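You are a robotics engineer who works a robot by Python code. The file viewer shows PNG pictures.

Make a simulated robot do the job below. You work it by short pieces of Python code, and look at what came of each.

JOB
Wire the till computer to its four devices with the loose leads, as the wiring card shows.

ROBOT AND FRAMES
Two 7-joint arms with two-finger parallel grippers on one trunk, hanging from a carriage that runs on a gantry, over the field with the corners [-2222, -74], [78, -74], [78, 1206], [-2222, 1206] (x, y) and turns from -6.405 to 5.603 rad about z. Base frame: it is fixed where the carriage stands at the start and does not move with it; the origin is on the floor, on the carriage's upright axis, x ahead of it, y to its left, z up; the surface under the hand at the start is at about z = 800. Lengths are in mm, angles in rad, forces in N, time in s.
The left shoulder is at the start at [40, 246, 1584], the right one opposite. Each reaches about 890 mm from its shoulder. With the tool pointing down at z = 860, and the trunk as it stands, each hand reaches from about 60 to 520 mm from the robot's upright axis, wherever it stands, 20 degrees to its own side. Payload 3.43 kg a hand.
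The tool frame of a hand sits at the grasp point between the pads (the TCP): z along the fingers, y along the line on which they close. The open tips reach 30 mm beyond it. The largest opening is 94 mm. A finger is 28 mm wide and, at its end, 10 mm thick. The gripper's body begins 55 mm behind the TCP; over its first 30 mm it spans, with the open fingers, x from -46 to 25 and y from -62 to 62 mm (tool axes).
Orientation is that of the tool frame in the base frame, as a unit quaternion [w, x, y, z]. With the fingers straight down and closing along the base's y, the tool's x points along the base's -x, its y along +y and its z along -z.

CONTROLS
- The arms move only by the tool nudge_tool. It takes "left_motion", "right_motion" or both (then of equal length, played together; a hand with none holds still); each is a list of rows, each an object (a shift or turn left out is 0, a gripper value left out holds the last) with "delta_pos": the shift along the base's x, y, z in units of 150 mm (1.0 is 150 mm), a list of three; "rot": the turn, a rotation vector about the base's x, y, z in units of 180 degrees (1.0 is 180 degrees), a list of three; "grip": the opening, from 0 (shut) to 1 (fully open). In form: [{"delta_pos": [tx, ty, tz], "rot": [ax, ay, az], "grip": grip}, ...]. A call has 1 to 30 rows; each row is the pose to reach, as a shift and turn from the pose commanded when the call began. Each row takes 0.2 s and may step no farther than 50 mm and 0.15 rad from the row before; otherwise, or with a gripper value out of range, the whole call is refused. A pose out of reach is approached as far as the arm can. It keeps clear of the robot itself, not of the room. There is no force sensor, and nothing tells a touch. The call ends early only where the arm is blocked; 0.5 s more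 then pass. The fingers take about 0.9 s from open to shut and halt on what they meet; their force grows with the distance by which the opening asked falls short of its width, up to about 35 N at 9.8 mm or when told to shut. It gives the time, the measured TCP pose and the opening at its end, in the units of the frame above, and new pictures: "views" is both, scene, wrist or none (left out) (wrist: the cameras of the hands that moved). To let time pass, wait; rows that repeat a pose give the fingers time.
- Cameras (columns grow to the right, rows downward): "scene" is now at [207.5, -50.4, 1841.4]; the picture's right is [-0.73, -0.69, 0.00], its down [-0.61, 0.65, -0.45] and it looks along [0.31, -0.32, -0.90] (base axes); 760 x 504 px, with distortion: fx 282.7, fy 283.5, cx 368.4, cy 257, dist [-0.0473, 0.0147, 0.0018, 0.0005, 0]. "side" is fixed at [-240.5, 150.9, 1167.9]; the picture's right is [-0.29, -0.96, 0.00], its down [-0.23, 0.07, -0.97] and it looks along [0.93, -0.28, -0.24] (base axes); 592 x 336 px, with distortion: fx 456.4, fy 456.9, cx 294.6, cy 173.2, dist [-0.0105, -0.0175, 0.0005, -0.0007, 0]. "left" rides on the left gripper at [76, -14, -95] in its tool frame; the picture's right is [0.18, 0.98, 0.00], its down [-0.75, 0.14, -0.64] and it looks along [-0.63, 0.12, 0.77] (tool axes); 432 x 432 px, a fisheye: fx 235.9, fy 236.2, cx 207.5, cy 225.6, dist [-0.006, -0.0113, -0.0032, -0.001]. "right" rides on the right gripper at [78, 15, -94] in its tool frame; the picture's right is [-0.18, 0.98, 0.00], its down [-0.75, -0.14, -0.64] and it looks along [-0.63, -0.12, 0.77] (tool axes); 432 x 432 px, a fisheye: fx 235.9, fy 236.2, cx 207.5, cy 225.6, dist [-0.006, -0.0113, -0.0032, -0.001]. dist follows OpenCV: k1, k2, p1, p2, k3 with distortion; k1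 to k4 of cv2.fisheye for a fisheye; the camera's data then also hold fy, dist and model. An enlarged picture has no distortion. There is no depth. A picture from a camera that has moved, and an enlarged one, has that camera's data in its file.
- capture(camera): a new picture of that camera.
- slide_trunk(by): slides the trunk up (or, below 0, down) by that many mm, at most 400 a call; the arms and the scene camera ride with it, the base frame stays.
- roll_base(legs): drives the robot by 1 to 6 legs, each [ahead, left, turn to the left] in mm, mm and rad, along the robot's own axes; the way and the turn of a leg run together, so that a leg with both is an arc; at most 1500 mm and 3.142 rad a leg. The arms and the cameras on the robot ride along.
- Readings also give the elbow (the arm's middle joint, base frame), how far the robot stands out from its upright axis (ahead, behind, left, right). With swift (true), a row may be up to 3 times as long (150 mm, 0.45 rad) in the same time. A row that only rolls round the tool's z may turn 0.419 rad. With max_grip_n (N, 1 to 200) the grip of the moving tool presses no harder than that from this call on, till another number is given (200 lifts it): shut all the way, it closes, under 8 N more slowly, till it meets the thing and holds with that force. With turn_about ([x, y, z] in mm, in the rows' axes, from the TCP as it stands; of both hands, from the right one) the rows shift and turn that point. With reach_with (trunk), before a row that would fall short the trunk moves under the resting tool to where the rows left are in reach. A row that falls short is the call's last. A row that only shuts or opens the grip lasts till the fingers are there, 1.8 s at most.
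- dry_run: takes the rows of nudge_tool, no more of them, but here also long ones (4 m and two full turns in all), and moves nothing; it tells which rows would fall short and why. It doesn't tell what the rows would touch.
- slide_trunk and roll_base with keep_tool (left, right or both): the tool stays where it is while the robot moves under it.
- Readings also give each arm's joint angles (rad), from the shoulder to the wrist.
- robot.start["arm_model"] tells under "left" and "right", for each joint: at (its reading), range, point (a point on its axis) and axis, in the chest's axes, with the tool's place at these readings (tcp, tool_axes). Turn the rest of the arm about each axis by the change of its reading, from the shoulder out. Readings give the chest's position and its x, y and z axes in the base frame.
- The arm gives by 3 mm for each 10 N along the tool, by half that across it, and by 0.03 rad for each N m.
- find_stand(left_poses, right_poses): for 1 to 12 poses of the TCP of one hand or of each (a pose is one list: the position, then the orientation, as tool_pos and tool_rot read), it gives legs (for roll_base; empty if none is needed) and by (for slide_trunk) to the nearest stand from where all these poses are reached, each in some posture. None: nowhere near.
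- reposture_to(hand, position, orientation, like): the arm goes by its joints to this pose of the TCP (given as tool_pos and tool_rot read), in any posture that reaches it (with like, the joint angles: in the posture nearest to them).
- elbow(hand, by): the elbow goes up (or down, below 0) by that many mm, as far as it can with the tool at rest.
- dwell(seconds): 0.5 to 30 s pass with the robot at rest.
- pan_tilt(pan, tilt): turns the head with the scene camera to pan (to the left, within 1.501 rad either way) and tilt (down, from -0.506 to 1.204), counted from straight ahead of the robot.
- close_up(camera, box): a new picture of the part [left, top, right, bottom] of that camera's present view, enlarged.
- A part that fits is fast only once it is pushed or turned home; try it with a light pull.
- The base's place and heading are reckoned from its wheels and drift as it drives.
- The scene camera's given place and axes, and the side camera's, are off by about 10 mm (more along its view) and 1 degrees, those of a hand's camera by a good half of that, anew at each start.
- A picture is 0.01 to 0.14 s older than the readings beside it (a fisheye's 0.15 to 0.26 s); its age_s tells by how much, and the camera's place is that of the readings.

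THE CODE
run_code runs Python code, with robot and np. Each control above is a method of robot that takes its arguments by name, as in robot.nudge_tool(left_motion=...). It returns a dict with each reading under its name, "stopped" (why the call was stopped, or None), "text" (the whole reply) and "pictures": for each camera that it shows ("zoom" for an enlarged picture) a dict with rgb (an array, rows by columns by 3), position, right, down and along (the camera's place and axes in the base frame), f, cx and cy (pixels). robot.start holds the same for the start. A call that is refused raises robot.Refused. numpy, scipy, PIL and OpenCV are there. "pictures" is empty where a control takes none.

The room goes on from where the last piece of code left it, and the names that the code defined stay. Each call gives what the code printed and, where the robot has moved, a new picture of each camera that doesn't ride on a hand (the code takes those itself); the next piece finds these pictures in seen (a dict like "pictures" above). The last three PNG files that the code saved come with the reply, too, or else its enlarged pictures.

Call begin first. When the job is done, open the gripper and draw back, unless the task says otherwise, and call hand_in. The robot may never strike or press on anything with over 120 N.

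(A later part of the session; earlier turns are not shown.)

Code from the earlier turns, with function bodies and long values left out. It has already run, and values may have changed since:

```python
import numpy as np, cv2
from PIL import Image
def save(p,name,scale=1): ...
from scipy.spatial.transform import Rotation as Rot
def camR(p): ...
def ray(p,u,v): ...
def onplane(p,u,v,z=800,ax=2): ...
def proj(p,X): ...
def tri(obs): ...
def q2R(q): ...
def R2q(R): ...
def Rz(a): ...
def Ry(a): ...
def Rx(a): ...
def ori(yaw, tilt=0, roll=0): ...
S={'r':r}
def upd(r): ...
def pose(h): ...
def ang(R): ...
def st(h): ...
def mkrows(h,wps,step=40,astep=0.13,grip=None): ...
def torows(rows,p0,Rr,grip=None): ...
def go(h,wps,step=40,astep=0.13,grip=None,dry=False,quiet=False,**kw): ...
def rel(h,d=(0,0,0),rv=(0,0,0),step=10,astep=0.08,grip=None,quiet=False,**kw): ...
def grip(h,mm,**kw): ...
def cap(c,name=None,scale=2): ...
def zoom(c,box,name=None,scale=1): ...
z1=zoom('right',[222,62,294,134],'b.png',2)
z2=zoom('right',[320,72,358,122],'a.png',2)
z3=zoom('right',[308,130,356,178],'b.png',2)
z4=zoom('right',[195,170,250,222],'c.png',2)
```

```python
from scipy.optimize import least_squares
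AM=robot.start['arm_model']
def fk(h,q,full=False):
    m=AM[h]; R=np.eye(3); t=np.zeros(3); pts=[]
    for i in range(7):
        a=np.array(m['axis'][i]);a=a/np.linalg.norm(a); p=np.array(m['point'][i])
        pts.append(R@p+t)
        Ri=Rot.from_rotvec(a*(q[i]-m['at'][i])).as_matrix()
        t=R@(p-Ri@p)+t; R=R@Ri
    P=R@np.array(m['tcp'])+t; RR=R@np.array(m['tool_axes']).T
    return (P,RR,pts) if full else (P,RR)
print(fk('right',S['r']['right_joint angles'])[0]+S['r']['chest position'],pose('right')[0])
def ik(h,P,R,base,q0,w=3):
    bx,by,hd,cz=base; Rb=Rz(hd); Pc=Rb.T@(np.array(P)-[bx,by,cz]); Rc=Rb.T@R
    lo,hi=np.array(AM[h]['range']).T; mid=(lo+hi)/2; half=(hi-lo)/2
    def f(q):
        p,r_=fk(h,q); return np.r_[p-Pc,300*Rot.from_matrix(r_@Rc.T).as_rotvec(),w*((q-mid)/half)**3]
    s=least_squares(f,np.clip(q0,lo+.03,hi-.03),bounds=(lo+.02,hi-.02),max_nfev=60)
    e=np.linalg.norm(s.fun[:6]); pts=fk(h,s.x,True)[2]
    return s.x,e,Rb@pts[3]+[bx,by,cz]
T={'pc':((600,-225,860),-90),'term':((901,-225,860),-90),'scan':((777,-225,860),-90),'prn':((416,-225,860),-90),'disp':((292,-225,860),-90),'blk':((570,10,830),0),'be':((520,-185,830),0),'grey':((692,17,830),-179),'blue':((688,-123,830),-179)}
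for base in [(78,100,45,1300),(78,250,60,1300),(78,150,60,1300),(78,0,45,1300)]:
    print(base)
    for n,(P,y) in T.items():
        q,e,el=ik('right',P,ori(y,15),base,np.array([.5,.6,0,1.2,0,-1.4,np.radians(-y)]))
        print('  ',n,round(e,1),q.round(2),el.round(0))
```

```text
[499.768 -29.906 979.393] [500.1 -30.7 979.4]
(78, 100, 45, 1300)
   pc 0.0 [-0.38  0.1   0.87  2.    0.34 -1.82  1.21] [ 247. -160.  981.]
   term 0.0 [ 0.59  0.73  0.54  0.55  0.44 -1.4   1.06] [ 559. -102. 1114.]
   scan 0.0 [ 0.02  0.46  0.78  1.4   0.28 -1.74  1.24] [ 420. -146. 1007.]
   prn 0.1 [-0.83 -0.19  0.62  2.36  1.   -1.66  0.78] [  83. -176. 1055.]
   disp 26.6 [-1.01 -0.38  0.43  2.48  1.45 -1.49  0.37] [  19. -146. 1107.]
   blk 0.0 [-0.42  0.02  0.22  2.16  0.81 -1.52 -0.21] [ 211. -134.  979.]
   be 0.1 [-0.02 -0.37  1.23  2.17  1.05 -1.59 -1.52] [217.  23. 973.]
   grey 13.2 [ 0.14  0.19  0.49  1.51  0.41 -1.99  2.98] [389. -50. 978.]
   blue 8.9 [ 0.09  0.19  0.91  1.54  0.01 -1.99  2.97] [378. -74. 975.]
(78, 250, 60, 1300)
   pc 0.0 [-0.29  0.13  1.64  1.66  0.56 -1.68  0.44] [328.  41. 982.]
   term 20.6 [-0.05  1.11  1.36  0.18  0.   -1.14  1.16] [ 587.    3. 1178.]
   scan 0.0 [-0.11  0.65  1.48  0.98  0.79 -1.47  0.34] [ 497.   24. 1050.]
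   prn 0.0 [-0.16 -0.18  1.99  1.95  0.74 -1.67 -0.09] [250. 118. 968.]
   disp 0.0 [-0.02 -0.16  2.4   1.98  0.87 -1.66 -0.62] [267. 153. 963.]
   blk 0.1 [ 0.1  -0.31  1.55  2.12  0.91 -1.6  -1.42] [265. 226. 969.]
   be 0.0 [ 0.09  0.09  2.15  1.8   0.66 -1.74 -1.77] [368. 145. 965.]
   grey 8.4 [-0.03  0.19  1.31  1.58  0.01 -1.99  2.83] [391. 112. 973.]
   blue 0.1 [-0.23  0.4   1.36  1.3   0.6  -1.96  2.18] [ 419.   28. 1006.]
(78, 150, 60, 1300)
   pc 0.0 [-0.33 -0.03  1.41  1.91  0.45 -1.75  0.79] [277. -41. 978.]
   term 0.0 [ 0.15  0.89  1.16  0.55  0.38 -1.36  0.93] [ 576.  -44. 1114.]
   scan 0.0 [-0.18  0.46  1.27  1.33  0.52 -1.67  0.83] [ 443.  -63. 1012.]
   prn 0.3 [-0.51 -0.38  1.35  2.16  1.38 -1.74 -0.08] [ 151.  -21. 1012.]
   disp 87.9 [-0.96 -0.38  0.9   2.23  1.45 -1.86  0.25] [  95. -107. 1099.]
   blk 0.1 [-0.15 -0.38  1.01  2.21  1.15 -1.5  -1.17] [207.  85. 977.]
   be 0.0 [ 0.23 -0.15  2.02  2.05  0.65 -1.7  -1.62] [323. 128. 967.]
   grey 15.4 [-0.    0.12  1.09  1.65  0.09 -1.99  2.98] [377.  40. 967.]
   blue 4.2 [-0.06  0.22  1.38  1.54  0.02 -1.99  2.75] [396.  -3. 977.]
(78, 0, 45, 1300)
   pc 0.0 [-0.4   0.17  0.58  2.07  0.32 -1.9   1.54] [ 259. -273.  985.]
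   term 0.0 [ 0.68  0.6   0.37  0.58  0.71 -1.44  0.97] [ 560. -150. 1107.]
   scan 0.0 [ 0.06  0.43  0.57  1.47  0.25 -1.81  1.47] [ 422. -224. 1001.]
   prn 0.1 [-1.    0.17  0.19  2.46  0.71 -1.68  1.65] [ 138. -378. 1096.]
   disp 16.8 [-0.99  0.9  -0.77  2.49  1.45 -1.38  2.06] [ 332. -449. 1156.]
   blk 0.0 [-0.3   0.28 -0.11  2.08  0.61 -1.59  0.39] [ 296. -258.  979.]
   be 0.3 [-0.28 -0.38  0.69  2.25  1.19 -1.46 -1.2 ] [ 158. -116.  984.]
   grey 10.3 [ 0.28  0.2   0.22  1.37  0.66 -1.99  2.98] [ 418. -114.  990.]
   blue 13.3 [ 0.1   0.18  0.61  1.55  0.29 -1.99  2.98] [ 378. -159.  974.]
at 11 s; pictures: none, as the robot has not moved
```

```python
import itertools,time
lo,hi=np.array(AM['right']['range']).T
def ev(h,base,names,tilt=10):
    out=[]
    for n in names:
        P,y=T[n]
        q,e,el=ik(h,P,ori(y,tilt if y==-90 else tilt),base,np.array([.5,.5,0.3,1.0,0,-1.4,np.radians(-y)*(1 if h=='right' else -1)*0.9]))
        out.append((n,e,q,el,np.min(np.minimum(q-lo,hi-q))))
    return out
t0=time.time();res=[]
for by,hd,cz in itertools.product([-70,30,130,230],[45,60,75,90],[1330,1400,1470]):
    o=ev('right',(78,by,hd,cz),['pc','term','scan','grey','blue'])
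    res.append((min(x[4] for x in o)-max(x[1] for x in o)/20,by,hd,cz,o))
res.sort(key=lambda x:-x[0])
for s,by,hd,cz,o in res[:4]:
    print(round(s,2),by,hd,cz)
    for n,e,q,el,m in o: print('   ',n,round(e,1),q.round(2),el.round(0))
print(time.time()-t0)
```

```text
0.28 -70 60 1400
    pc 0.0 [-0.37 -0.06  0.73  1.87  0.78 -1.62  1.12] [ 261. -245. 1075.]
    term 0.0 [ 0.39  0.66  0.84  0.54  0.29 -1.29  1.33] [ 565. -170. 1173.]
    scan 0.0 [ 0.03  0.29  0.86  1.29  0.67 -1.56  1.06] [ 430. -192. 1083.]
    grey 0.1 [ 0.28  0.13  0.49  1.14  1.11 -1.64  2.55] [ 422.  -84. 1087.]
    blue 0.0 [ 0.05  0.15  0.72  1.35  0.99 -1.73  2.44] [ 393. -158. 1070.]
0.28 30 60 1400
    pc 0.0 [-0.25 -0.12  1.11  1.79  0.8  -1.56  0.71] [ 266. -113. 1067.]
    term 0.2 [ 0.29  0.83  0.97  0.35  0.02 -1.18  1.43] [ 581. -125. 1203.]
    scan 0.0 [ 0.04  0.34  1.11  1.2   0.73 -1.48  0.76] [ 444. -105. 1090.]
    grey 0.0 [ 0.11  0.15  0.64  1.3   1.02 -1.71  2.49] [ 403.  -41. 1073.]
    blue 0.0 [-0.01  0.17  0.94  1.35  0.93 -1.72  2.28] [ 390.  -86. 1070.]
0.2 30 75 1400
    pc 0.0 [-0.13 -0.14  1.61  1.73  0.86 -1.53  0.41] [ 299.  -34. 1063.]
    term 0.6 [-0.13  0.9   1.52  0.26  0.   -1.12  1.34] [ 596.  -91. 1217.]
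    scan 0.0 [-0.07  0.36  1.56  1.15  0.75 -1.43  0.58] [ 464.  -54. 1094.]
    grey 0.0 [-0.03  0.13  1.02  1.4   0.97 -1.74  2.42] [ 395.   -7. 1067.]
    blue 0.0 [-0.09  0.15  1.36  1.36  0.9  -1.71  2.16] [ 397.  -39. 1070.]
0.19 -70 90 1400
    pc 0.0 [-0.12 -0.21  1.73  1.77  0.9  -1.54  0.51] [ 283.  -75. 1065.]
    term 0.1 [-0.32  0.75  1.81  0.47  0.06 -1.23  1.34] [ 577. -108. 1186.]
    scan 0.0 [-0.15  0.29  1.73  1.21  0.75 -1.47  0.67] [ 452.  -82. 1089.]
    grey 0.0 [-0.03  0.14  1.21  1.38  1.   -1.73  2.47] [ 399.  -30. 1068.]
    blue 0.0 [-0.11  0.11  1.53  1.38  0.92 -1.72  2.22] [ 392.  -66. 1069.]
29.097521781921387
at 11 s; pictures: none, as the robot has not moved
```

```python
r=upd(robot.slide_trunk(by=-120,keep_tool='right')); st('right'); st('left')
go('right',[((560,-60,930),ori(-90,25)),((585,-110,890),ori(-90,40))],dry=True)
```

```text
right t 13.5 pos [499.7 -29.5 981.1] yaw,tilt,roll [-90.34  10.07  -0.13] open 93.7 q [0.435, -0.091, -0.695, 1.241, 0.389, -1.759, 1.848] elb [203.7, -195.2, 1168.5] chest [0.0, 0.0, 1463.9] base [-2.9, 1.0, 0.003]
left t 13.5 pos [ 598.8  123.9 1055.5] yaw,tilt,roll [-0.11 -0.    0.  ] open 93.7 q [0.574, -0.119, -0.169, 1.203, -0.033, -1.785, 0.241] elb [249.4, 199.3, 1197.8] chest [0.0, 0.0, 1463.9] base [-2.9, 1.0, 0.003]
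right hand would fall short: row 2 (row 2: the arm is stretched; short by 47.0 mm and 0.175 rad; the last pose is in reach with the trunk moved by -200.0 mm; with reach_with the robot looks for a place from which the rows are in reach)
at 14 s; pictures: scene, side
```

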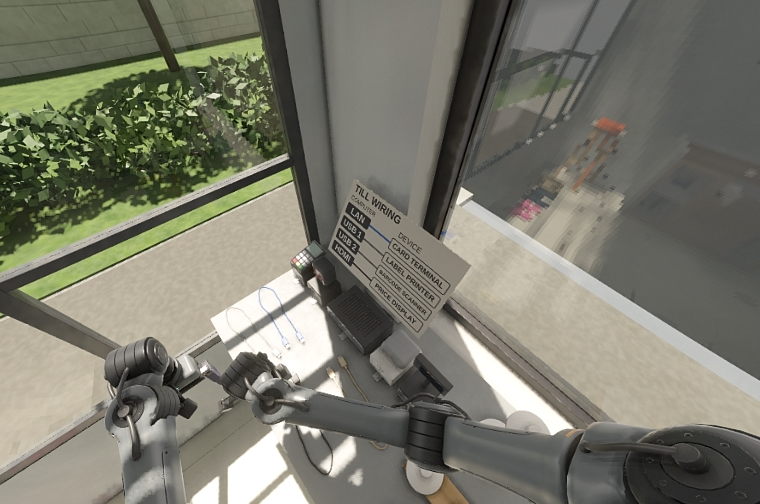

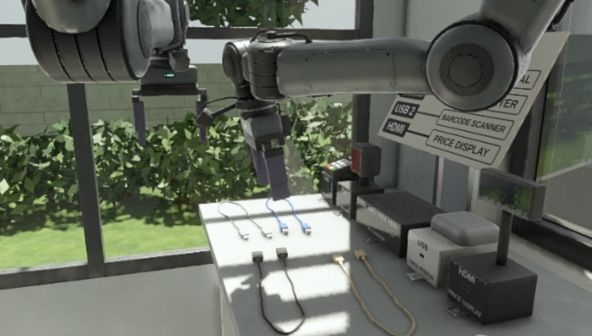

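```python
r=upd(robot.roll_base(legs=[[78,90,0],[0,0,0.6]],keep_tool='right')); print(r['text'])
go('right',[((560,-60,930),ori(-90,25)),((585,-110,890),ori(-90,40))],dry=True)
```

```text
time: 21.4
left_tool_pos: [504.5, 528.3, 1054.6]
left_tool_rot: [0.0, -0.293, 0.956, 0.0]
left_opening: 93.7
left_joint angles: [0.572, -0.12, -0.169, 1.199, -0.033, -1.784, 0.241]
left_elbow: [168.5, 393.6, 1198.3]
right_tool_pos: [499.7, -32.5, 980.1]
right_tool_rot: [0.061, 0.708, 0.701, -0.062]
right_opening: 93.7
right_joint angles: [-0.353, 0.403, -0.195, 2.084, 0.744, -1.859, 1.751]
right_elbow: [254.7, -243.5, 1159.2]
trunk travel left (down, up): [-617.0, 164.0]
robot x, y, heading: [73.5, 87.8, 0.595]
stands out: [646.0, 109.0, 310.0, 446.0]
chest position: [77.5, 89.8, 1463.6]
chest axes: [[0.8285, 0.56, -0.0001], [-0.56, 0.8285, 0.0], [0.0001, 0.0, 1.0]]
head pan, tilt: [-0.698, 0.899]
every row is in reach
at 21 s; pictures: scene, side
```

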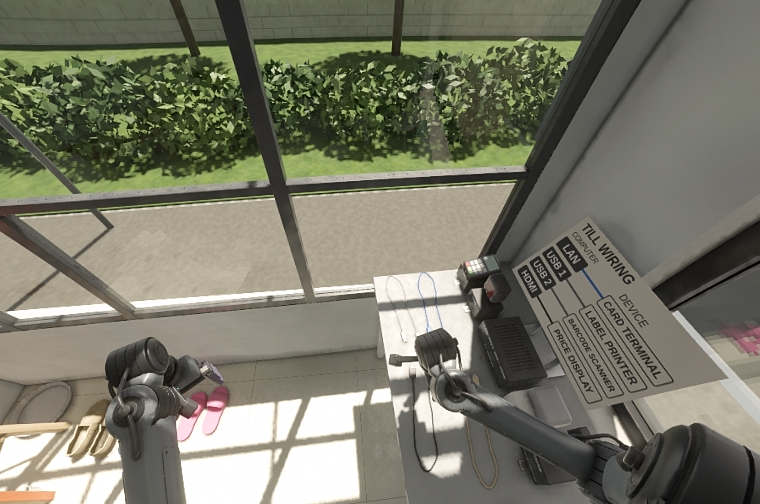

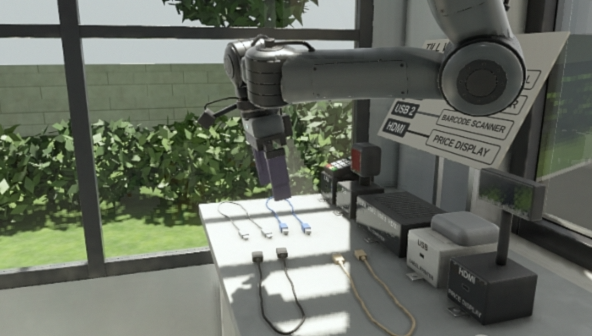

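```python
go('right',[((560,-60,930),ori(-90,25)),((590,-130,880),ori(-90,38))])
r=upd(robot.pan_tilt(pan=-1.1,tilt=1.0))
def saveR(p,name,scale=2):
    im=Image.fromarray(p['rgb'][::-1,::-1]); im.resize((int(im.width*scale),int(im.height*scale)),Image.LANCZOS).save(name)
p=cap('right','a.png')
```

```text
right t 23.0 pos [ 588.5 -130.4  880.5] yaw,tilt,roll [-90.39  37.97  -0.38] open 93.7 q [-0.079, 0.543, -0.391, 1.442, 0.597, -1.747, 1.895] elb [341.3, -226.0, 1166.5] chest [77.6, 89.9, 1463.6] base [73.5, 87.8, 0.593]
at 24 s; pictures: scene, side, a.png
```

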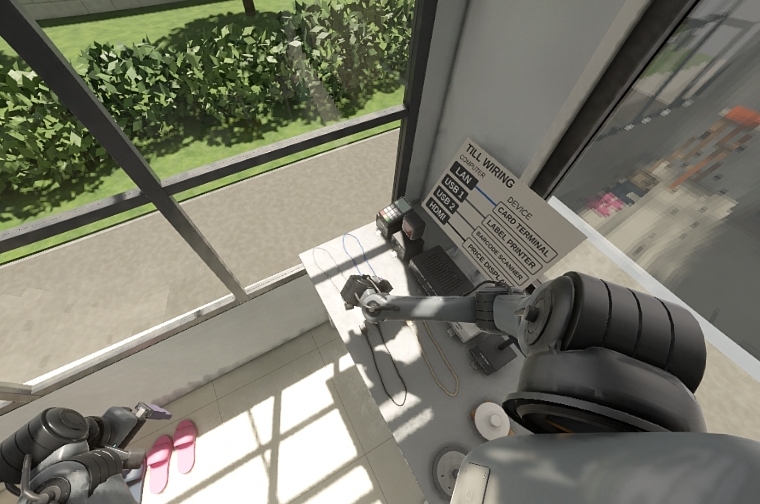

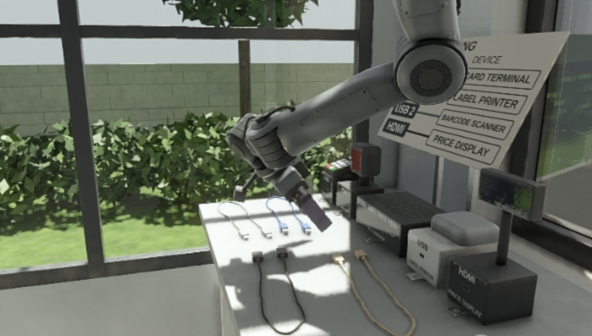

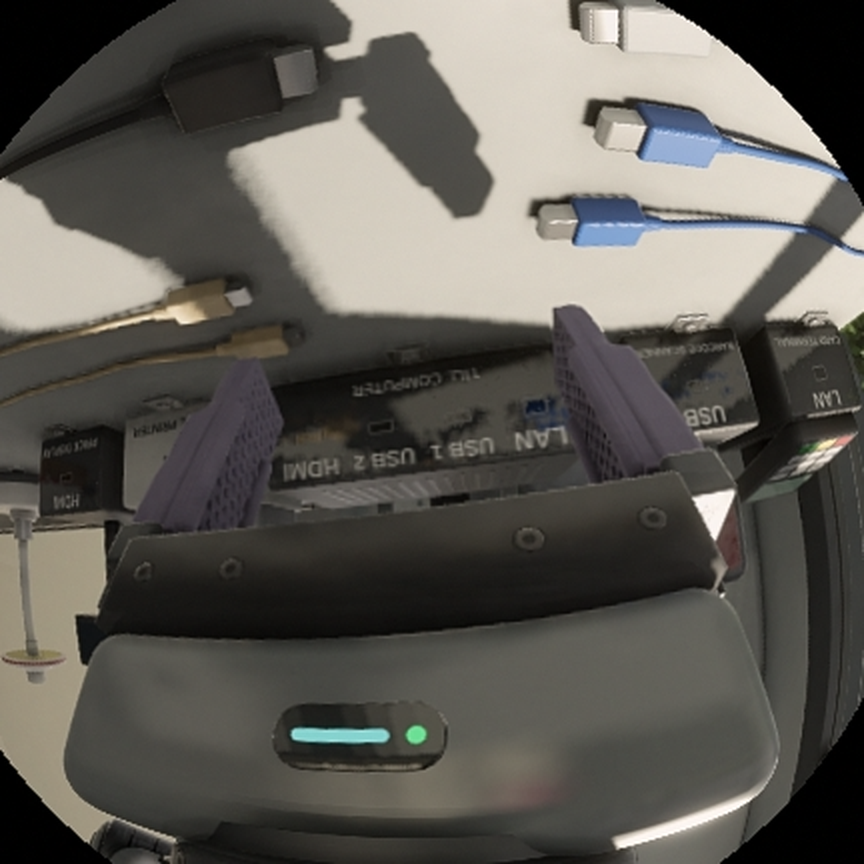

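```python
from PIL import ImageDraw
def zat(c,X,half=36,base=None):
    p=base if base is not None else cap(c)
    u,v=proj(p,X)[0]; H,W=p['rgb'].shape[:2]
    hw=half; hh=half*H/W
    return zoom(c,[max(0,u-hw),max(0,v-hh),min(W,u+hw),min(H,v+hh)])
def rect(p,O,U,V,ur,vr,s=8,gamma=1.0,grid=5,name=None,lab=None):
    # image right = U, image up = V; ur, vr ranges in mm
    O,U,V=[np.array(x,float) for x in (O,U,V)]
    us=np.arange(ur[0],ur[1],1/s)+0.5/s; vs=np.arange(vr[1],vr[0],-1/s)-0.5/s
    uu,vv=np.meshgrid(us,vs); X=O+uu[...,None]*U+vv[...,None]*V
    px=proj(p,X.reshape(-1,3)).reshape(*uu.shape,2).astype(np.float32)
    im=cv2.remap(p['rgb'],px[...,0],px[...,1],cv2.INTER_CUBIC)
    if gamma!=1: im=(255*(im/255.)**gamma).astype(np.uint8)
    I=Image.fromarray(im); 
    if grid:
        d=ImageDraw.Draw(I)
        for u in np.arange(np.ceil(ur[0]/grid)*grid,ur[1],grid):
            x=(u-ur[0])*s; d.line([x,0,x,8],fill=(255,0,0)); d.line([x,I.height-8,x,I.height],fill=(255,0,0))
            if round(u/grid)%2==0: d.text((x-8,9),'%g'%u,fill=(255,255,0))
        for v in np.arange(np.ceil(vr[0]/grid)*grid,vr[1],grid):
            y=(vr[1]-v)*s; d.line([0,y,8,y],fill=(255,0,0)); d.line([I.width-8,y,I.width,y],fill=(255,0,0))
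            if round(v/grid)%2==0: d.text((10,y-5),'%g'%v,fill=(255,255,0))
    if name: I.save(name)
    return I
def gsave(p,name,scale=2,gamma=0.6):
    im=(255*(p['rgb']/255.)**gamma).astype(np.uint8); im=Image.fromarray(im); im.resize((int(im.width*scale),int(im.height*scale)),Image.LANCZOS).save(name)
za=zoom('right',[138,180,210,252]); zb=zoom('right',[212,170,284,242])
gsave(za,'a.png'); gsave(zb,'b.png')
```

```text
at 24 s; pictures: a.png, b.png
```

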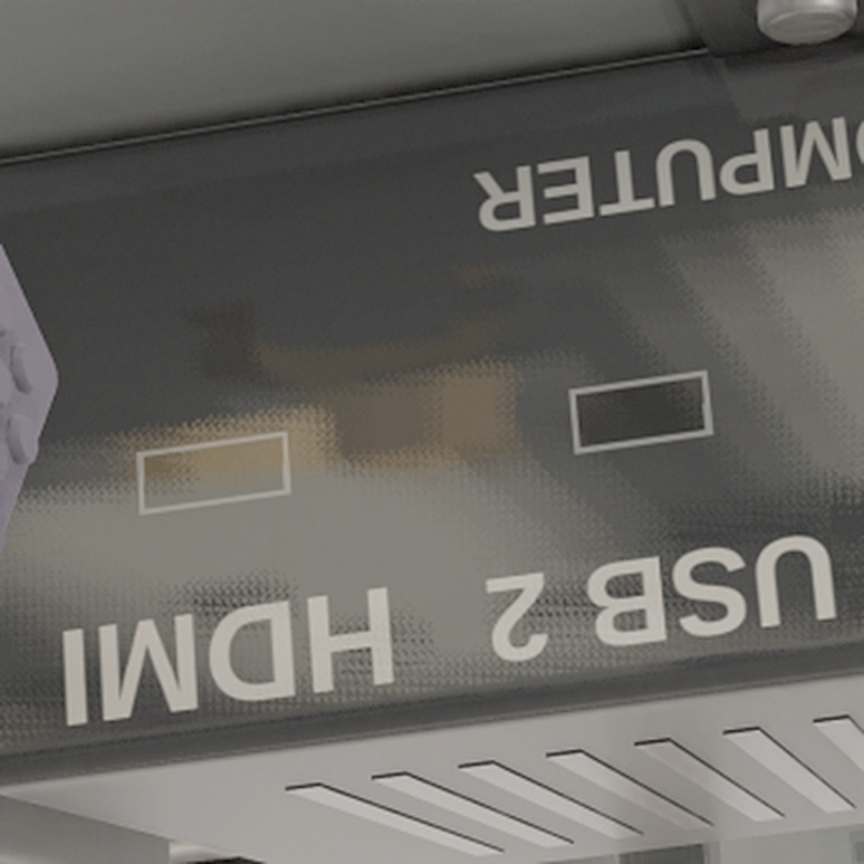

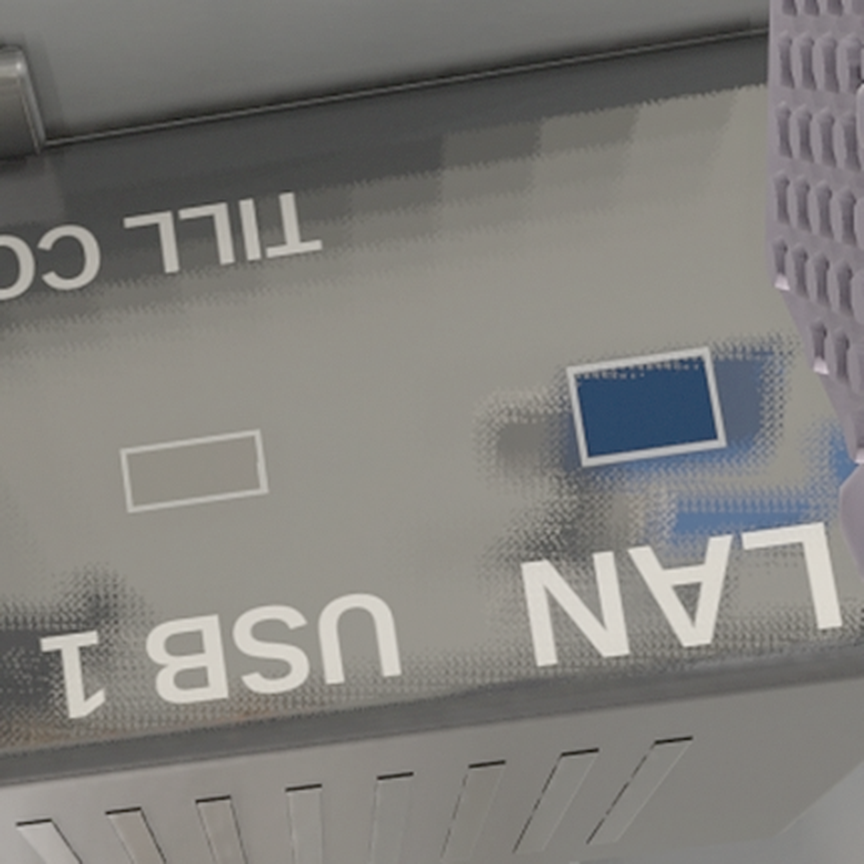

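```python
for uv in [(0,160),(700,50)]: print(onplane(za,uv[0]/2,uv[1]/2))
for uv in [(50,143),(760,32)]: print(onplane(zb,uv[0]/2,uv[1]/2))
yf=onplane(za,350,25)[1]
for n,z_,cs in [('hdmi',za,[(140,455),(286,434),(289,491),(143,512)]),('usb2',za,[(572,392),(706,372),(711,433),(577,452)]),('usb1',zb,[(123,451),(259,432),(266,491),(130,511)]),('lan',zb,[(570,369),(707,350),(723,444),(585,464)])]:
    P=np.array([onplane(z_,u/2,v/2,yf,1) for u,v in cs]); print(n,P.mean(0),P[1]-P[0],P[2]-P[1])
print(za['position'],za['along'].tolist(),S['r']['right_tool_rot'],S['r']['right_tool_pos'])
```

```text
[ 493.371 -257.515  800.   ]
[ 565.586 -258.667  800.   ]
[ 589.151 -259.339  800.   ]
[ 658.369 -260.57   800.   ]
hdmi [ 513.428 -258.667  835.463] [14.983  0.     0.073] [-0.083  0.     5.75 ]
usb2 [ 556.266 -258.667  835.677] [13.212  0.    -0.007] [-0.12   0.     6.057]
usb1 [ 598.973 -258.667  835.826] [13.1   0.    0.12] [-0.119  0.     5.879]
lan [ 641.492 -258.667  836.007] [12.668  0.     0.141] [-0.081  0.     9.239]
[604.9 -12.3 906.6] [-0.1239, -0.9684, -0.2165] [0.228, 0.67, 0.668, -0.232] [588.4, -130.3, 880.8]
at 24 s; pictures: none, as the robot has not moved
```

```python
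from scipy import ndimage as ndi
PORT={'pc_hdmi':[np.array([513.4,-258.7,835.5]),15.0,5.8],'pc_usb2':[np.array([556.3,-258.7,835.7]),13.2,5.9],'pc_usb1':[np.array([599.,-258.7,835.8]),13.2,5.9],'pc_lan':[np.array([641.5,-258.7,836.]),12.7,9.2]}
def detect(p,C,w,h,search=7,s=12,dark=False,show=None):
    ur=(-w/2-search-2,w/2+search+2); vr=(-h/2-search-2,h/2+search+2)
    I=np.asarray(rect(p,C,(1,0,0),(0,0,1),ur,vr,s=s,grid=0)).astype(np.float32)
    g=np.sqrt(I.mean(2)+1)
    if dark: g=-g
    sg=0.22*s
    rv=-ndi.gaussian_filter(g,(0.5*s,sg),order=(0,2))*sg**2  # vertical ridges
    rh=-ndi.gaussian_filter(g,(sg,0.5*s),order=(2,0))*sg**2
    best=None
    for sc in np.arange(0.9,1.101,0.02):
        W=int(round(w*s*sc)); H=int(round(h*s*sc))
        a=ndi.uniform_filter1d(np.clip(rv,-.3,.3),int(H*.8),axis=0); b=ndi.uniform_filter1d(np.clip(rh,-.3,.3),int(W*.8),axis=1)
        Hh,Ww=g.shape
        L=a[H//2:Hh-H+H//2,0:Ww-W]; R_=a[H//2:Hh-H+H//2,W:Ww]; Tp=b[0:Hh-H,W//2:Ww-W+W//2]; B=b[H:Hh,W//2:Ww-W+W//2]
        sco=(L+R_+Tp+B)/4+np.minimum(np.minimum(L,R_),np.minimum(Tp,B))
        i,j=np.unravel_index(sco.argmax(),sco.shape)
        if best is None or sco[i,j]>best[0]: best=(sco[i,j],i,j,W,H)
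    sco,i,j,W,H=best
    def fit(M,c0,t0,t1):
        ts=np.linspace(t0,t1,14).astype(int); xs=[];vs=[]
        k=int(.6*s)
        for t in ts:
            a0=max(1,c0-k); pr=M[t,a0:min(c0+k+1,M.shape[1]-1)]; m=pr.argmax()+a0
            y0,y1,y2=M[t,m-1:m+2]; den=(y0-2*y1+y2)
            xs.append(m+(np.clip(0.5*(y0-y2)/den,-1,1) if den<0 else 0)); vs.append(y1)
        xs=np.array(xs); c=np.polyfit(ts,xs,1); res=xs-np.polyval(c,ts)
        return c,np.std(res)/s,np.min(vs)
    m=.9*s
    eL=fit(rv,j,i+m,i+H-m); eR=fit(rv,j+W,i+m,i+H-m); eT=fit(rh.T,i,j+m,j+W-m); eB=fit(rh.T,i+H,j+m,j+W-m)
    def inter(v,hh):
        a,b=v[0];c,d=hh[0]; y=(c*b+d)/(1-a*c); return a*y+b,y
    cs=np.array([inter(eL,eB),inter(eR,eB),inter(eR,eT),inter(eL,eT)])
    P=np.array([C+np.array([ur[0]+(x+.5)/s,0,vr[1]-(y+.5)/s]) for x,y in cs])
    es=[eL,eR,eT,eB]
    vis=Image.fromarray((255*(I/255)**.6).astype(np.uint8)); d=ImageDraw.Draw(vis)
    for x,y in cs: d.ellipse([x-2,y-2,x+2,y+2],outline=(255,0,0))
    return dict(px=proj(p,P),P=P,score=float(sco),rough=max(e[1] for e in es),weak=min(e[2] for e in es),vis=vis)
def sheet(ims,name,cols=4):
    w=max(i.width for i in ims);h=max(i.height for i in ims); rows=(len(ims)+cols-1)//cols
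    I=Image.new('RGB',(w*min(cols,len(ims)),h*rows))
    for k,i in enumerate(ims): I.paste(i,((k%cols)*w,(k//cols)*h))
    I.save(name)
VIEWS=[]
def takeview(names):
    b=cap('right'); v={'base':b,'r':S['r'],'z':{}}
    for n in names:
        u,vv=proj(b,PORT[n][0])[0]
        if 30<u<400 and 20<vv<262: v['z'][n]=zat('right',PORT[n][0],34,b)
    VIEWS.append(v); return v
pcs=list(PORT)
v=takeview(pcs)
ims=[]
for n,z_ in v['z'].items():
    d=detect(z_,*PORT[n]); print(n,d['P'].mean(0),d['score'],d['rough'],d['weak']); ims.append(d['vis'])
sheet(ims,'a.png',2)
CAL=[((580,-190,870),(-90,20,0)),((580,-205,870),(-90,5,0)),((565,-185,875),(-65,20,0)),((595,-185,875),(-115,20,0)),((580,-175,900),(-90,22,15)),((580,-175,900),(-90,22,-15)),((540,-150,870),(-90,30,0)),((620,-150,870),(-90,30,0))]
go('right',[(p,ori(*o)) for p,o in CAL],dry=True)
```

```text
pc_hdmi [ 513.199 -258.7    835.246] 0.6000000238418579 0.019804735152243423 0.69876164
pc_usb2 [ 556.11 -258.7   835.52] 0.6000000238418579 0.021391804480647994 1.2761685
pc_usb1 [ 598.888 -258.7    835.79 ] 0.6000000238418579 0.011875341434485749 0.7402683
pc_lan [ 641.457 -258.7    835.903] 0.6000000238418579 0.018777489041186955 1.1468045
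every row is in reach
at 24 s; pictures: scene, side, a.png
```

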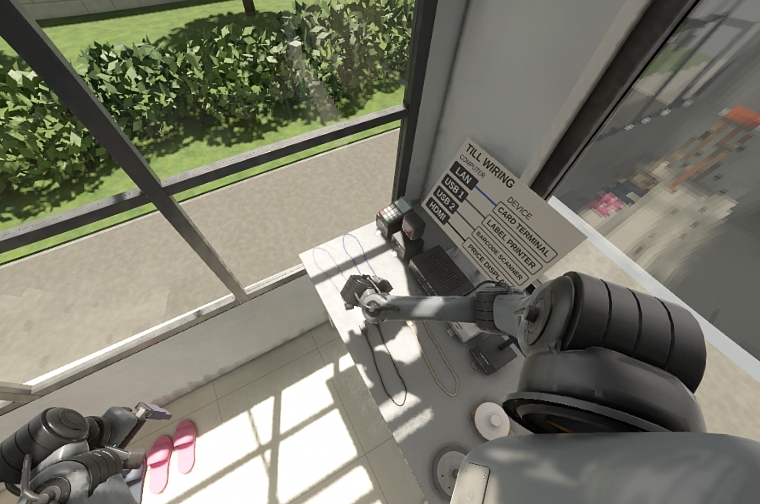

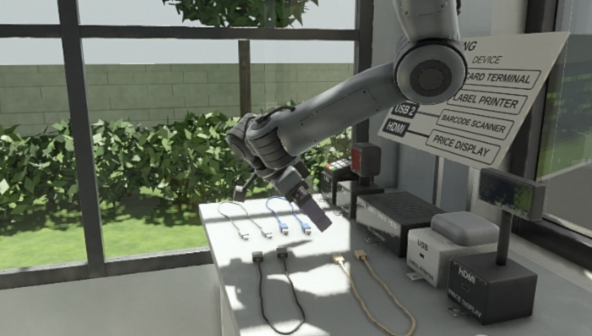

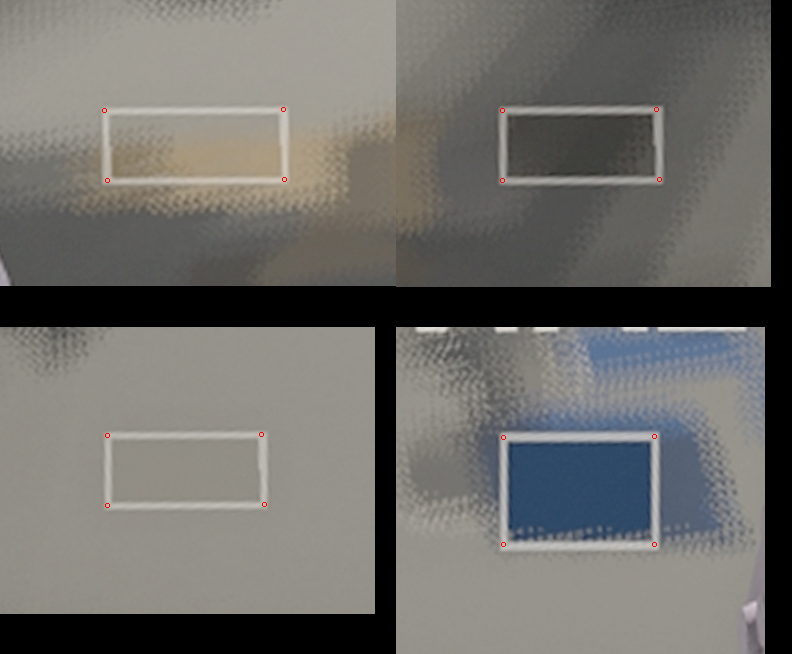

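```python
for p,o in CAL:
    go('right',[(p,ori(*o))],step=25)
    upd(robot.dwell(seconds=0.5))
    takeview(pcs)
ims=[]
for k,v in enumerate(VIEWS):
    v['d']={}
    for n in pcs:
        if n not in v['z']: ims.append(Image.new('RGB',(200,160))); continue
        d=detect(v['z'][n],*PORT[n],search=10); v['d'][n]=d
        print(k,n,d['P'].mean(0),round(d['score'],2),round(d['rough'],3),round(d['weak'],2)); ims.append(d['vis'].resize((200,160)))
sheet(ims,'a.png',8)
```

```text
right t 25.3 pos [ 582.2 -189.9  869.8] yaw,tilt,roll [-89.89  19.87   0.15] open 93.7 q [-0.278, 0.22, 0.271, 1.576, 0.468, -1.471, 1.473] elb [242.9, -192.2, 1140.2] chest [77.6, 89.9, 1463.6] base [73.5, 87.8, 0.593]
right t 26.8 pos [ 579.3 -204.8  869.8] yaw,tilt,roll [-89.75   4.78   0.07] open 93.7 q [-0.131, -0.051, 0.768, 1.599, 0.216, -1.449, 1.18] elb [233.9, -108.4, 1124.8] chest [77.6, 89.9, 1463.6] base [73.5, 87.8, 0.593]
right t 28.5 pos [ 565.1 -184.9  874.4] yaw,tilt,roll [-65.16  20.22  -0.2 ] open 93.7 q [-0.408, 0.185, 0.284, 1.71, 0.328, -1.333, 1.216] elb [202.8, -210.4, 1145.8] chest [77.6, 89.9, 1463.6] base [73.5, 87.8, 0.593]
right t 30.8 pos [ 594.  -186.   875.2] yaw,tilt,roll [-114.92   19.73    0.11] open 93.7 q [-0.138, 0.255, 0.243, 1.44, 0.712, -1.623, 1.634] elb [288.4, -175.3, 1138.8] chest [77.5, 89.8, 1463.6] base [73.5, 87.8, 0.593]
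right t 32.5 pos [ 581.3 -174.1  899.3] yaw,tilt,roll [-90.16  22.01  14.92] open 93.7 q [-0.408, 0.3, 0.089, 1.749, 0.675, -1.326, 1.592] elb [221.1, -233.3, 1158.0] chest [77.6, 89.9, 1463.6] base [73.5, 87.8, 0.593]
right t 34.4 pos [ 580.6 -175.9  900.6] yaw,tilt,roll [-89.93  21.7  -14.74] open 93.7 q [-0.182, 0.342, 0.157, 1.524, 0.51, -1.817, 1.419] elb [292.1, -205.2, 1144.9] chest [77.5, 89.8, 1463.7] base [73.5, 87.8, 0.593]
right t 35.9 pos [ 539.6 -150.4  870.5] yaw,tilt,roll [-90.1   30.1   -0.06] open 93.7 q [-0.304, 0.463, -0.208, 1.611, 0.668, -1.628, 1.768] elb [277.6, -248.1, 1163.4] chest [77.7, 89.9, 1463.7] base [73.5, 87.8, 0.593]
right t 37.6 pos [ 620.2 -149.4  868.2] yaw,tilt,roll [-90.11  30.08  -0.39] open 93.7 q [-0.099, 0.419, -0.115, 1.386, 0.581, -1.588, 1.677] elb [321.8, -202.9, 1154.1] chest [77.6, 89.9, 1463.7] base [73.5, 87.8, 0.593]
0 pc_hdmi [ 513.199 -258.7    835.246] 0.6 0.02 0.7
0 pc_usb2 [ 556.11 -258.7   835.52] 0.6 0.021 1.28
0 pc_usb1 [ 598.888 -258.7    835.79 ] 0.6 0.012 0.74
0 pc_lan [ 641.457 -258.7    835.903] 0.6 0.019 1.15
1 pc_hdmi [ 514.675 -258.7    837.259] 0.6 0.019 1.56
1 pc_usb2 [ 557.174 -258.7    837.507] 0.6 0.017 1.19
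1 pc_usb1 [ 599.427 -258.7    837.687] 0.6 0.014 0.74
1 pc_lan [ 641.651 -258.7    837.757] 0.32 0.275 0.01
2 pc_hdmi [ 514.22 -258.7   839.99] 0.6 0.019 1.41
2 pc_usb2 [ 556.537 -258.7    840.17 ] 0.6 0.021 1.48
2 pc_usb1 [ 598.586 -258.7    840.296] 0.6 0.012 0.95
2 pc_lan [ 640.07  -258.7    840.315] 0.32 0.278 0.01
3 pc_hdmi [ 511.731 -258.7    838.921] 0.15 0.349 0.0
3 pc_usb2 [ 551.27  -258.7    838.238] 0.6 0.013 0.77
3 pc_usb1 [ 593.035 -258.7    838.391] 0.6 0.013 0.75
3 pc_lan [ 634.622 -258.7    838.45 ] 0.6 0.004 0.92
4 pc_hdmi [ 520.031 -258.7    838.983] 0.6 0.026 1.47
4 pc_usb2 [ 562.294 -258.7    839.124] 0.6 0.022 1.46
4 pc_usb1 [ 604.394 -258.7    839.23 ] 0.6 0.013 0.84
4 pc_lan [ 634.64 -258.7   842.74] 0.12 0.278 0.01
5 pc_hdmi [ 515.652 -258.7    838.211] 0.6 0.033 1.18
5 pc_usb2 [ 558.289 -258.7    838.351] 0.6 0.019 1.21
5 pc_usb1 [ 600.809 -258.7    838.471] 0.6 0.015 0.75
5 pc_lan [ 643.223 -258.7    838.65 ] 0.6 0.003 0.94
6 pc_hdmi [ 513.799 -258.7    840.405] 0.6 0.02 1.6
6 pc_usb2 [ 556.092 -258.7    840.595] 0.6 0.022 1.48
6 pc_usb1 [ 598.238 -258.7    840.757] 0.6 0.015 0.81
6 pc_lan [ 632.192 -258.7    837.637] 0.14 0.348 0.01
7 pc_hdmi [ 510.911 -258.7    836.445] 0.6 0.018 0.8
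7 pc_usb2 [ 553.369 -258.7    836.586] 0.6 0.011 0.8
7 pc_usb1 [ 595.693 -258.7    836.68 ] 0.6 0.012 0.71
7 pc_lan [ 631.337 -258.7    846.162] 0.08 0.407 0.0
8 pc_hdmi [ 516.227 -258.7    835.848] 0.13 0.329 0.0
8 pc_usb2 [ 559.181 -258.7    836.195] 0.6 0.025 1.25
8 pc_usb1 [ 601.973 -258.7    836.333] 0.6 0.009 0.72
8 pc_lan [ 644.751 -258.7    836.577] 0.6 0.01 0.84
at 38 s; pictures: scene, side, a.png
```

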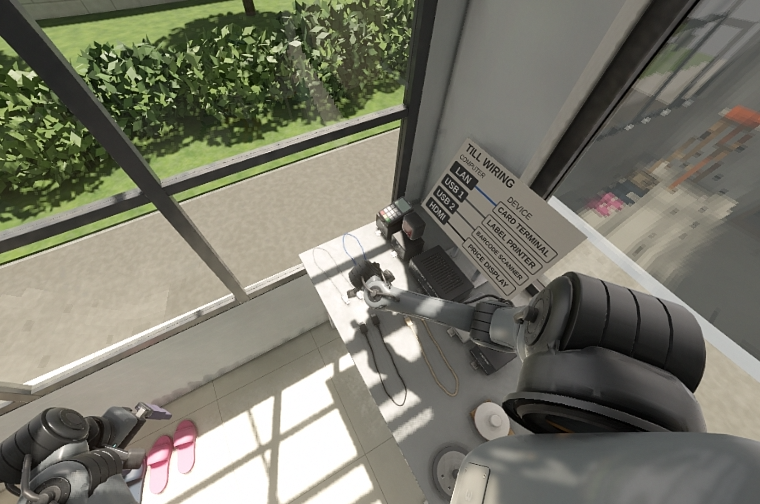

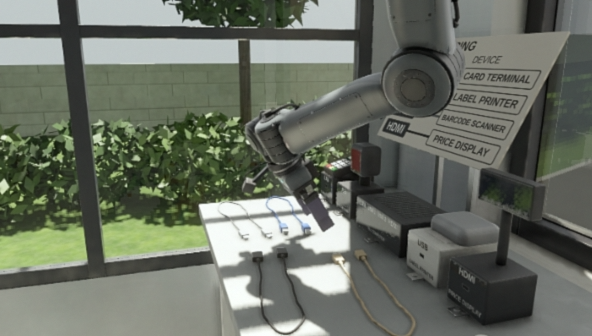

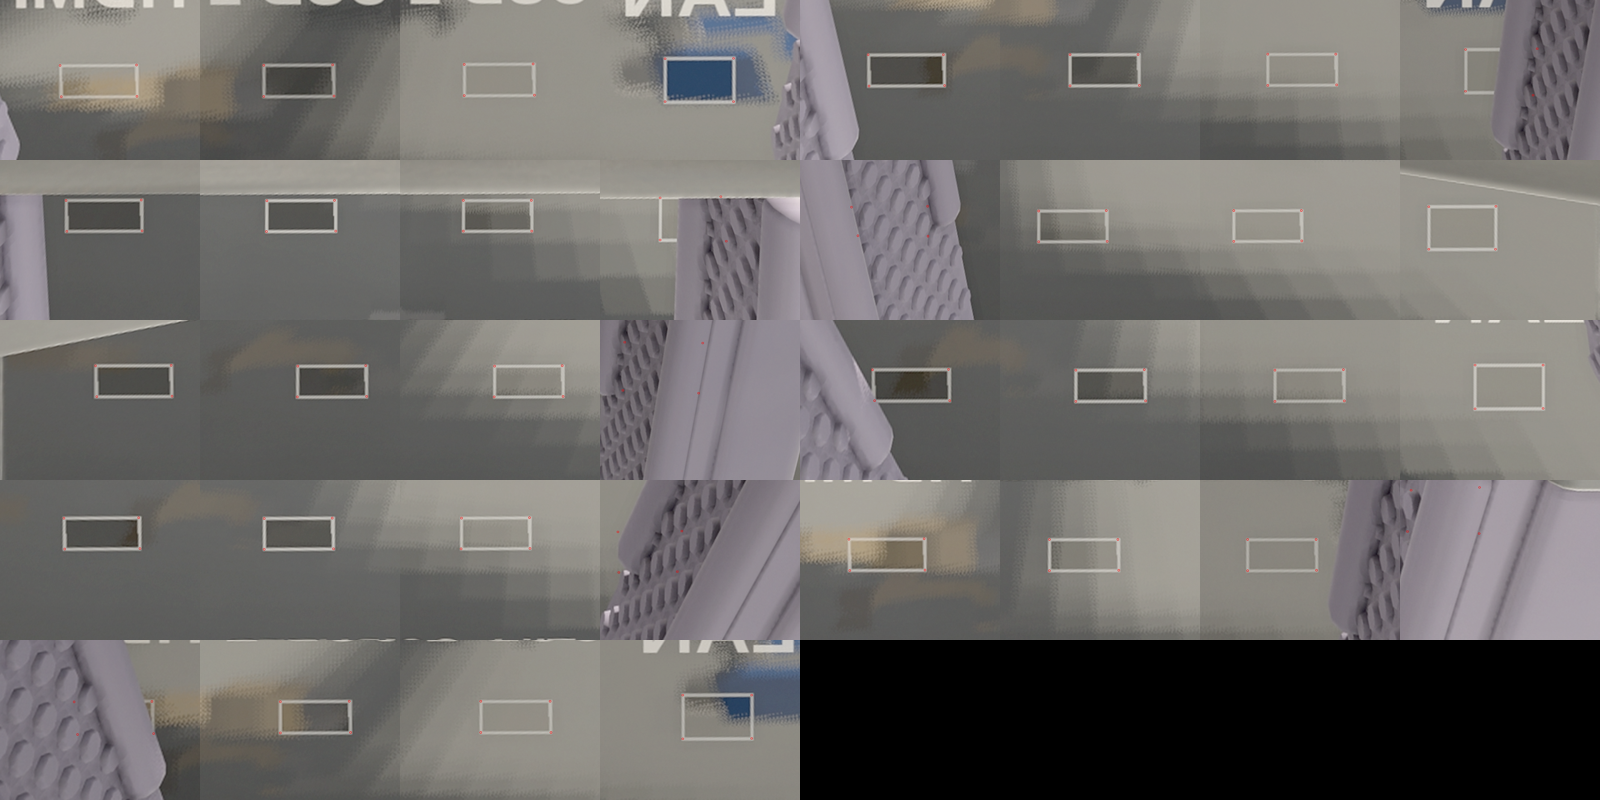

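```python
def toolpose(r,h='right'): return np.array(r[h+'_tool_pos'],float),q2R(r[h+'_tool_rot'])
ts=[];Rs=[]
for v in VIEWS:
    P,R=toolpose(v['r']); b=v['base']; ts.append(R.T@(b['position']-P)); Rs.append(Rot.from_matrix(R.T@camR(b)))
print(np.mean(ts,0),np.std(ts,0)); Rtc0=Rot.concatenate(Rs).mean().as_matrix(); ttc0=np.mean(ts,0); print(Rtc0)
print([np.round((x*Rot.from_matrix(Rtc0).inv()).magnitude(),4) for x in Rs])
def orth(R): return Rot.from_matrix(R).as_matrix()
def toolfromcam(p):
    R=orth(camR(p))@Rtc0.T; return np.array(p['position'])-R@ttc0,R
def withpose(p,pos,Rc):
    q=dict(p); q['position']=pos; q['right'],q['down'],q['along']=Rc.T; return q
def corr(p,c,e=np.zeros(6)):
    P,R=toolfromcam(p); P=P+e[:3]; R=Rot.from_rotvec(e[3:]).as_matrix()@R
    return withpose(p,P+R@(ttc0+c[:3]),R@Rot.from_rotvec(c[3:6]).as_matrix()@Rtc0)
SG=np.array([[-1,-1],[1,-1],[1,1],[-1,1]])/2
def corners(C,w,h,yaw=0):
    ux=np.array([np.cos(yaw),np.sin(yaw),0]); return C+SG[:,:1]*w*ux+SG[:,1:]*h*np.array([0,0,1.])
def res(x,ret=False):
    c=x[:6]; yf,yaw,zz=x[6:9]; xs=x[9:13]; wh=x[13:21].reshape(4,2); E=x[21:].reshape(-1,6); out=[]
    for k,v in enumerate(VIEWS):
        for i,n in enumerate(pcs):
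            d=v['d'].get(n)
            if d is None or d['weak']<.4: continue
            X=corners(np.array([xs[i],yf+np.tan(yaw)*(xs[i]-578),zz]),*wh[i],yaw)
            out.append(((proj(corr(v['z'][n],c,E[k]),X)-d['px'])/0.4).ravel())
    o=np.concatenate(out)
    if ret: return o*.4
    return np.r_[o,(E/[.5,.5,.5,.002,.002,.002]).ravel(),c/[6,6,6,.012,.012,.012]]
x0=np.r_[np.zeros(6),-258.7,0,836,[PORT[n][0][0] for n in pcs],np.array([PORT[n][1:] for n in pcs]).ravel(),np.zeros(6*len(VIEWS))]
s=least_squares(res,x0,x_scale='jac'); x=s.x
cov=np.linalg.inv(s.jac.T@s.jac); sd=np.sqrt(np.diag(cov))
print('cam',x[:6],sd[:6]); print('face',x[6:13],sd[6:13]); print(x[13:21]); print(x[21:].reshape(-1,6)*[1,1,1,1000,1000,1000]); print(np.std(res(x,True)))
CC=x[:6].copy()
```

```text
[ 77.806  14.666 -93.355] [0.443 0.588 0.856]
[[-0.184 -0.754 -0.631]
 [ 0.983 -0.141 -0.118]
 [-0.    -0.642  0.767]]
[np.float64(0.0009), np.float64(0.0014), np.float64(0.0014), np.float64(0.0021), np.float64(0.0026), np.float64(0.0039), np.float64(0.0017), np.float64(0.0008), np.float64(0.002)]
cam [-4.485  2.518 -9.49   0.002  0.006 -0.012] [0.946 1.088 1.494 0.002 0.003 0.003]
face [-274.835    0.015  839.009  511.286  557.475  603.397  649.125] [0.884 0.004 0.976 0.913 0.823 0.821 0.908]
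[16.     6.339 13.949  6.315 13.884  6.297 13.506  9.731]
[[ 0.506 -0.314 -0.077  0.46  -2.056  1.608]
 [-0.295 -0.577  0.024  0.192  1.058  0.635]
 [ 0.31  -0.261  0.348 -0.242  1.558  1.873]
 [ 0.309  0.522  0.745 -0.995 -3.483  1.219]
 [-0.186  0.299 -0.511  1.407  2.329  0.547]
 [-0.172 -0.45   0.059 -0.176  0.456 -2.102]
 [ 0.043  0.469  0.349  0.281  1.718 -0.02 ]
 [-0.037  1.349  0.054  0.629 -2.225 -1.139]
 [-0.478 -1.038 -0.99   1.733 -0.825 -0.926]]
0.2894435453837722
at 38 s; pictures: none, as the robot has not moved
```

```python
def C_(p): return corr(p,CC)
def intool(p):  # picture with pose expressed in the tool frame
    return withpose(p,ttc0+CC[:3],Rot.from_rotvec(CC[3:6]).as_matrix()@Rtc0)
go('right',[((560,-150,880),ori(-90,0))])
FT={}
ims=[]
for op in [94,40,16]:
    grip('right',op); o=S['r']['right_opening']; b=intool(cap('right'))
    for sgn in (1,-1):
        z_=intool(zat('right',(0,sgn*o/2,18),36,b)); FT[(op,sgn)]=(o,z_)
        ims.append(rect(z_,(0,sgn*o/2,0),(1,0,0),(0,0,-1),(-22,22),(-38,0),s=10,gamma=.6))
sheet(ims,'a.png',2)
b=cap('side'); z_=zat('side',pose('right')[0],50,b); save(z_,'b.png',1.5)
cap('right','c.png');
```

```text
right t 39.6 pos [ 558.2 -151.   881. ] yaw,tilt,roll [-90.     0.16   0.16] open 93.7 q [-0.148, -0.155, 0.716, 1.716, 0.283, -1.496, 1.154] elb [205.7, -80.7, 1128.3] chest [77.6, 89.9, 1463.7] base [73.5, 87.7, 0.593]
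right t 39.9 pos [ 558.4 -150.9  881. ] yaw,tilt,roll [-90.     0.16   0.16] open 93.7 q [-0.148, -0.154, 0.714, 1.716, 0.283, -1.497, 1.155] elb [207.3, -82.0, 1125.9] chest [77.6, 89.8, 1463.7] base [73.5, 87.8, 0.593]
right t 40.9 pos [ 558.3 -150.9  880.9] yaw,tilt,roll [-90.     0.24   0.08] open 40.1 q [-0.148, -0.154, 0.714, 1.716, 0.283, -1.497, 1.155] elb [207.3, -82.0, 1125.9] chest [77.6, 89.9, 1463.7] base [73.5, 87.8, 0.593]
right t 41.5 pos [ 558.3 -150.9  880.9] yaw,tilt,roll [-90.     0.24   0.08] open 15.9 q [-0.148, -0.154, 0.714, 1.716, 0.283, -1.496, 1.155] elb [207.3, -82.0, 1125.9] chest [77.6, 89.9, 1463.7] base [73.5, 87.8, 0.593]
at 42 s; pictures: scene, side, a.png, b.png, c.png
```

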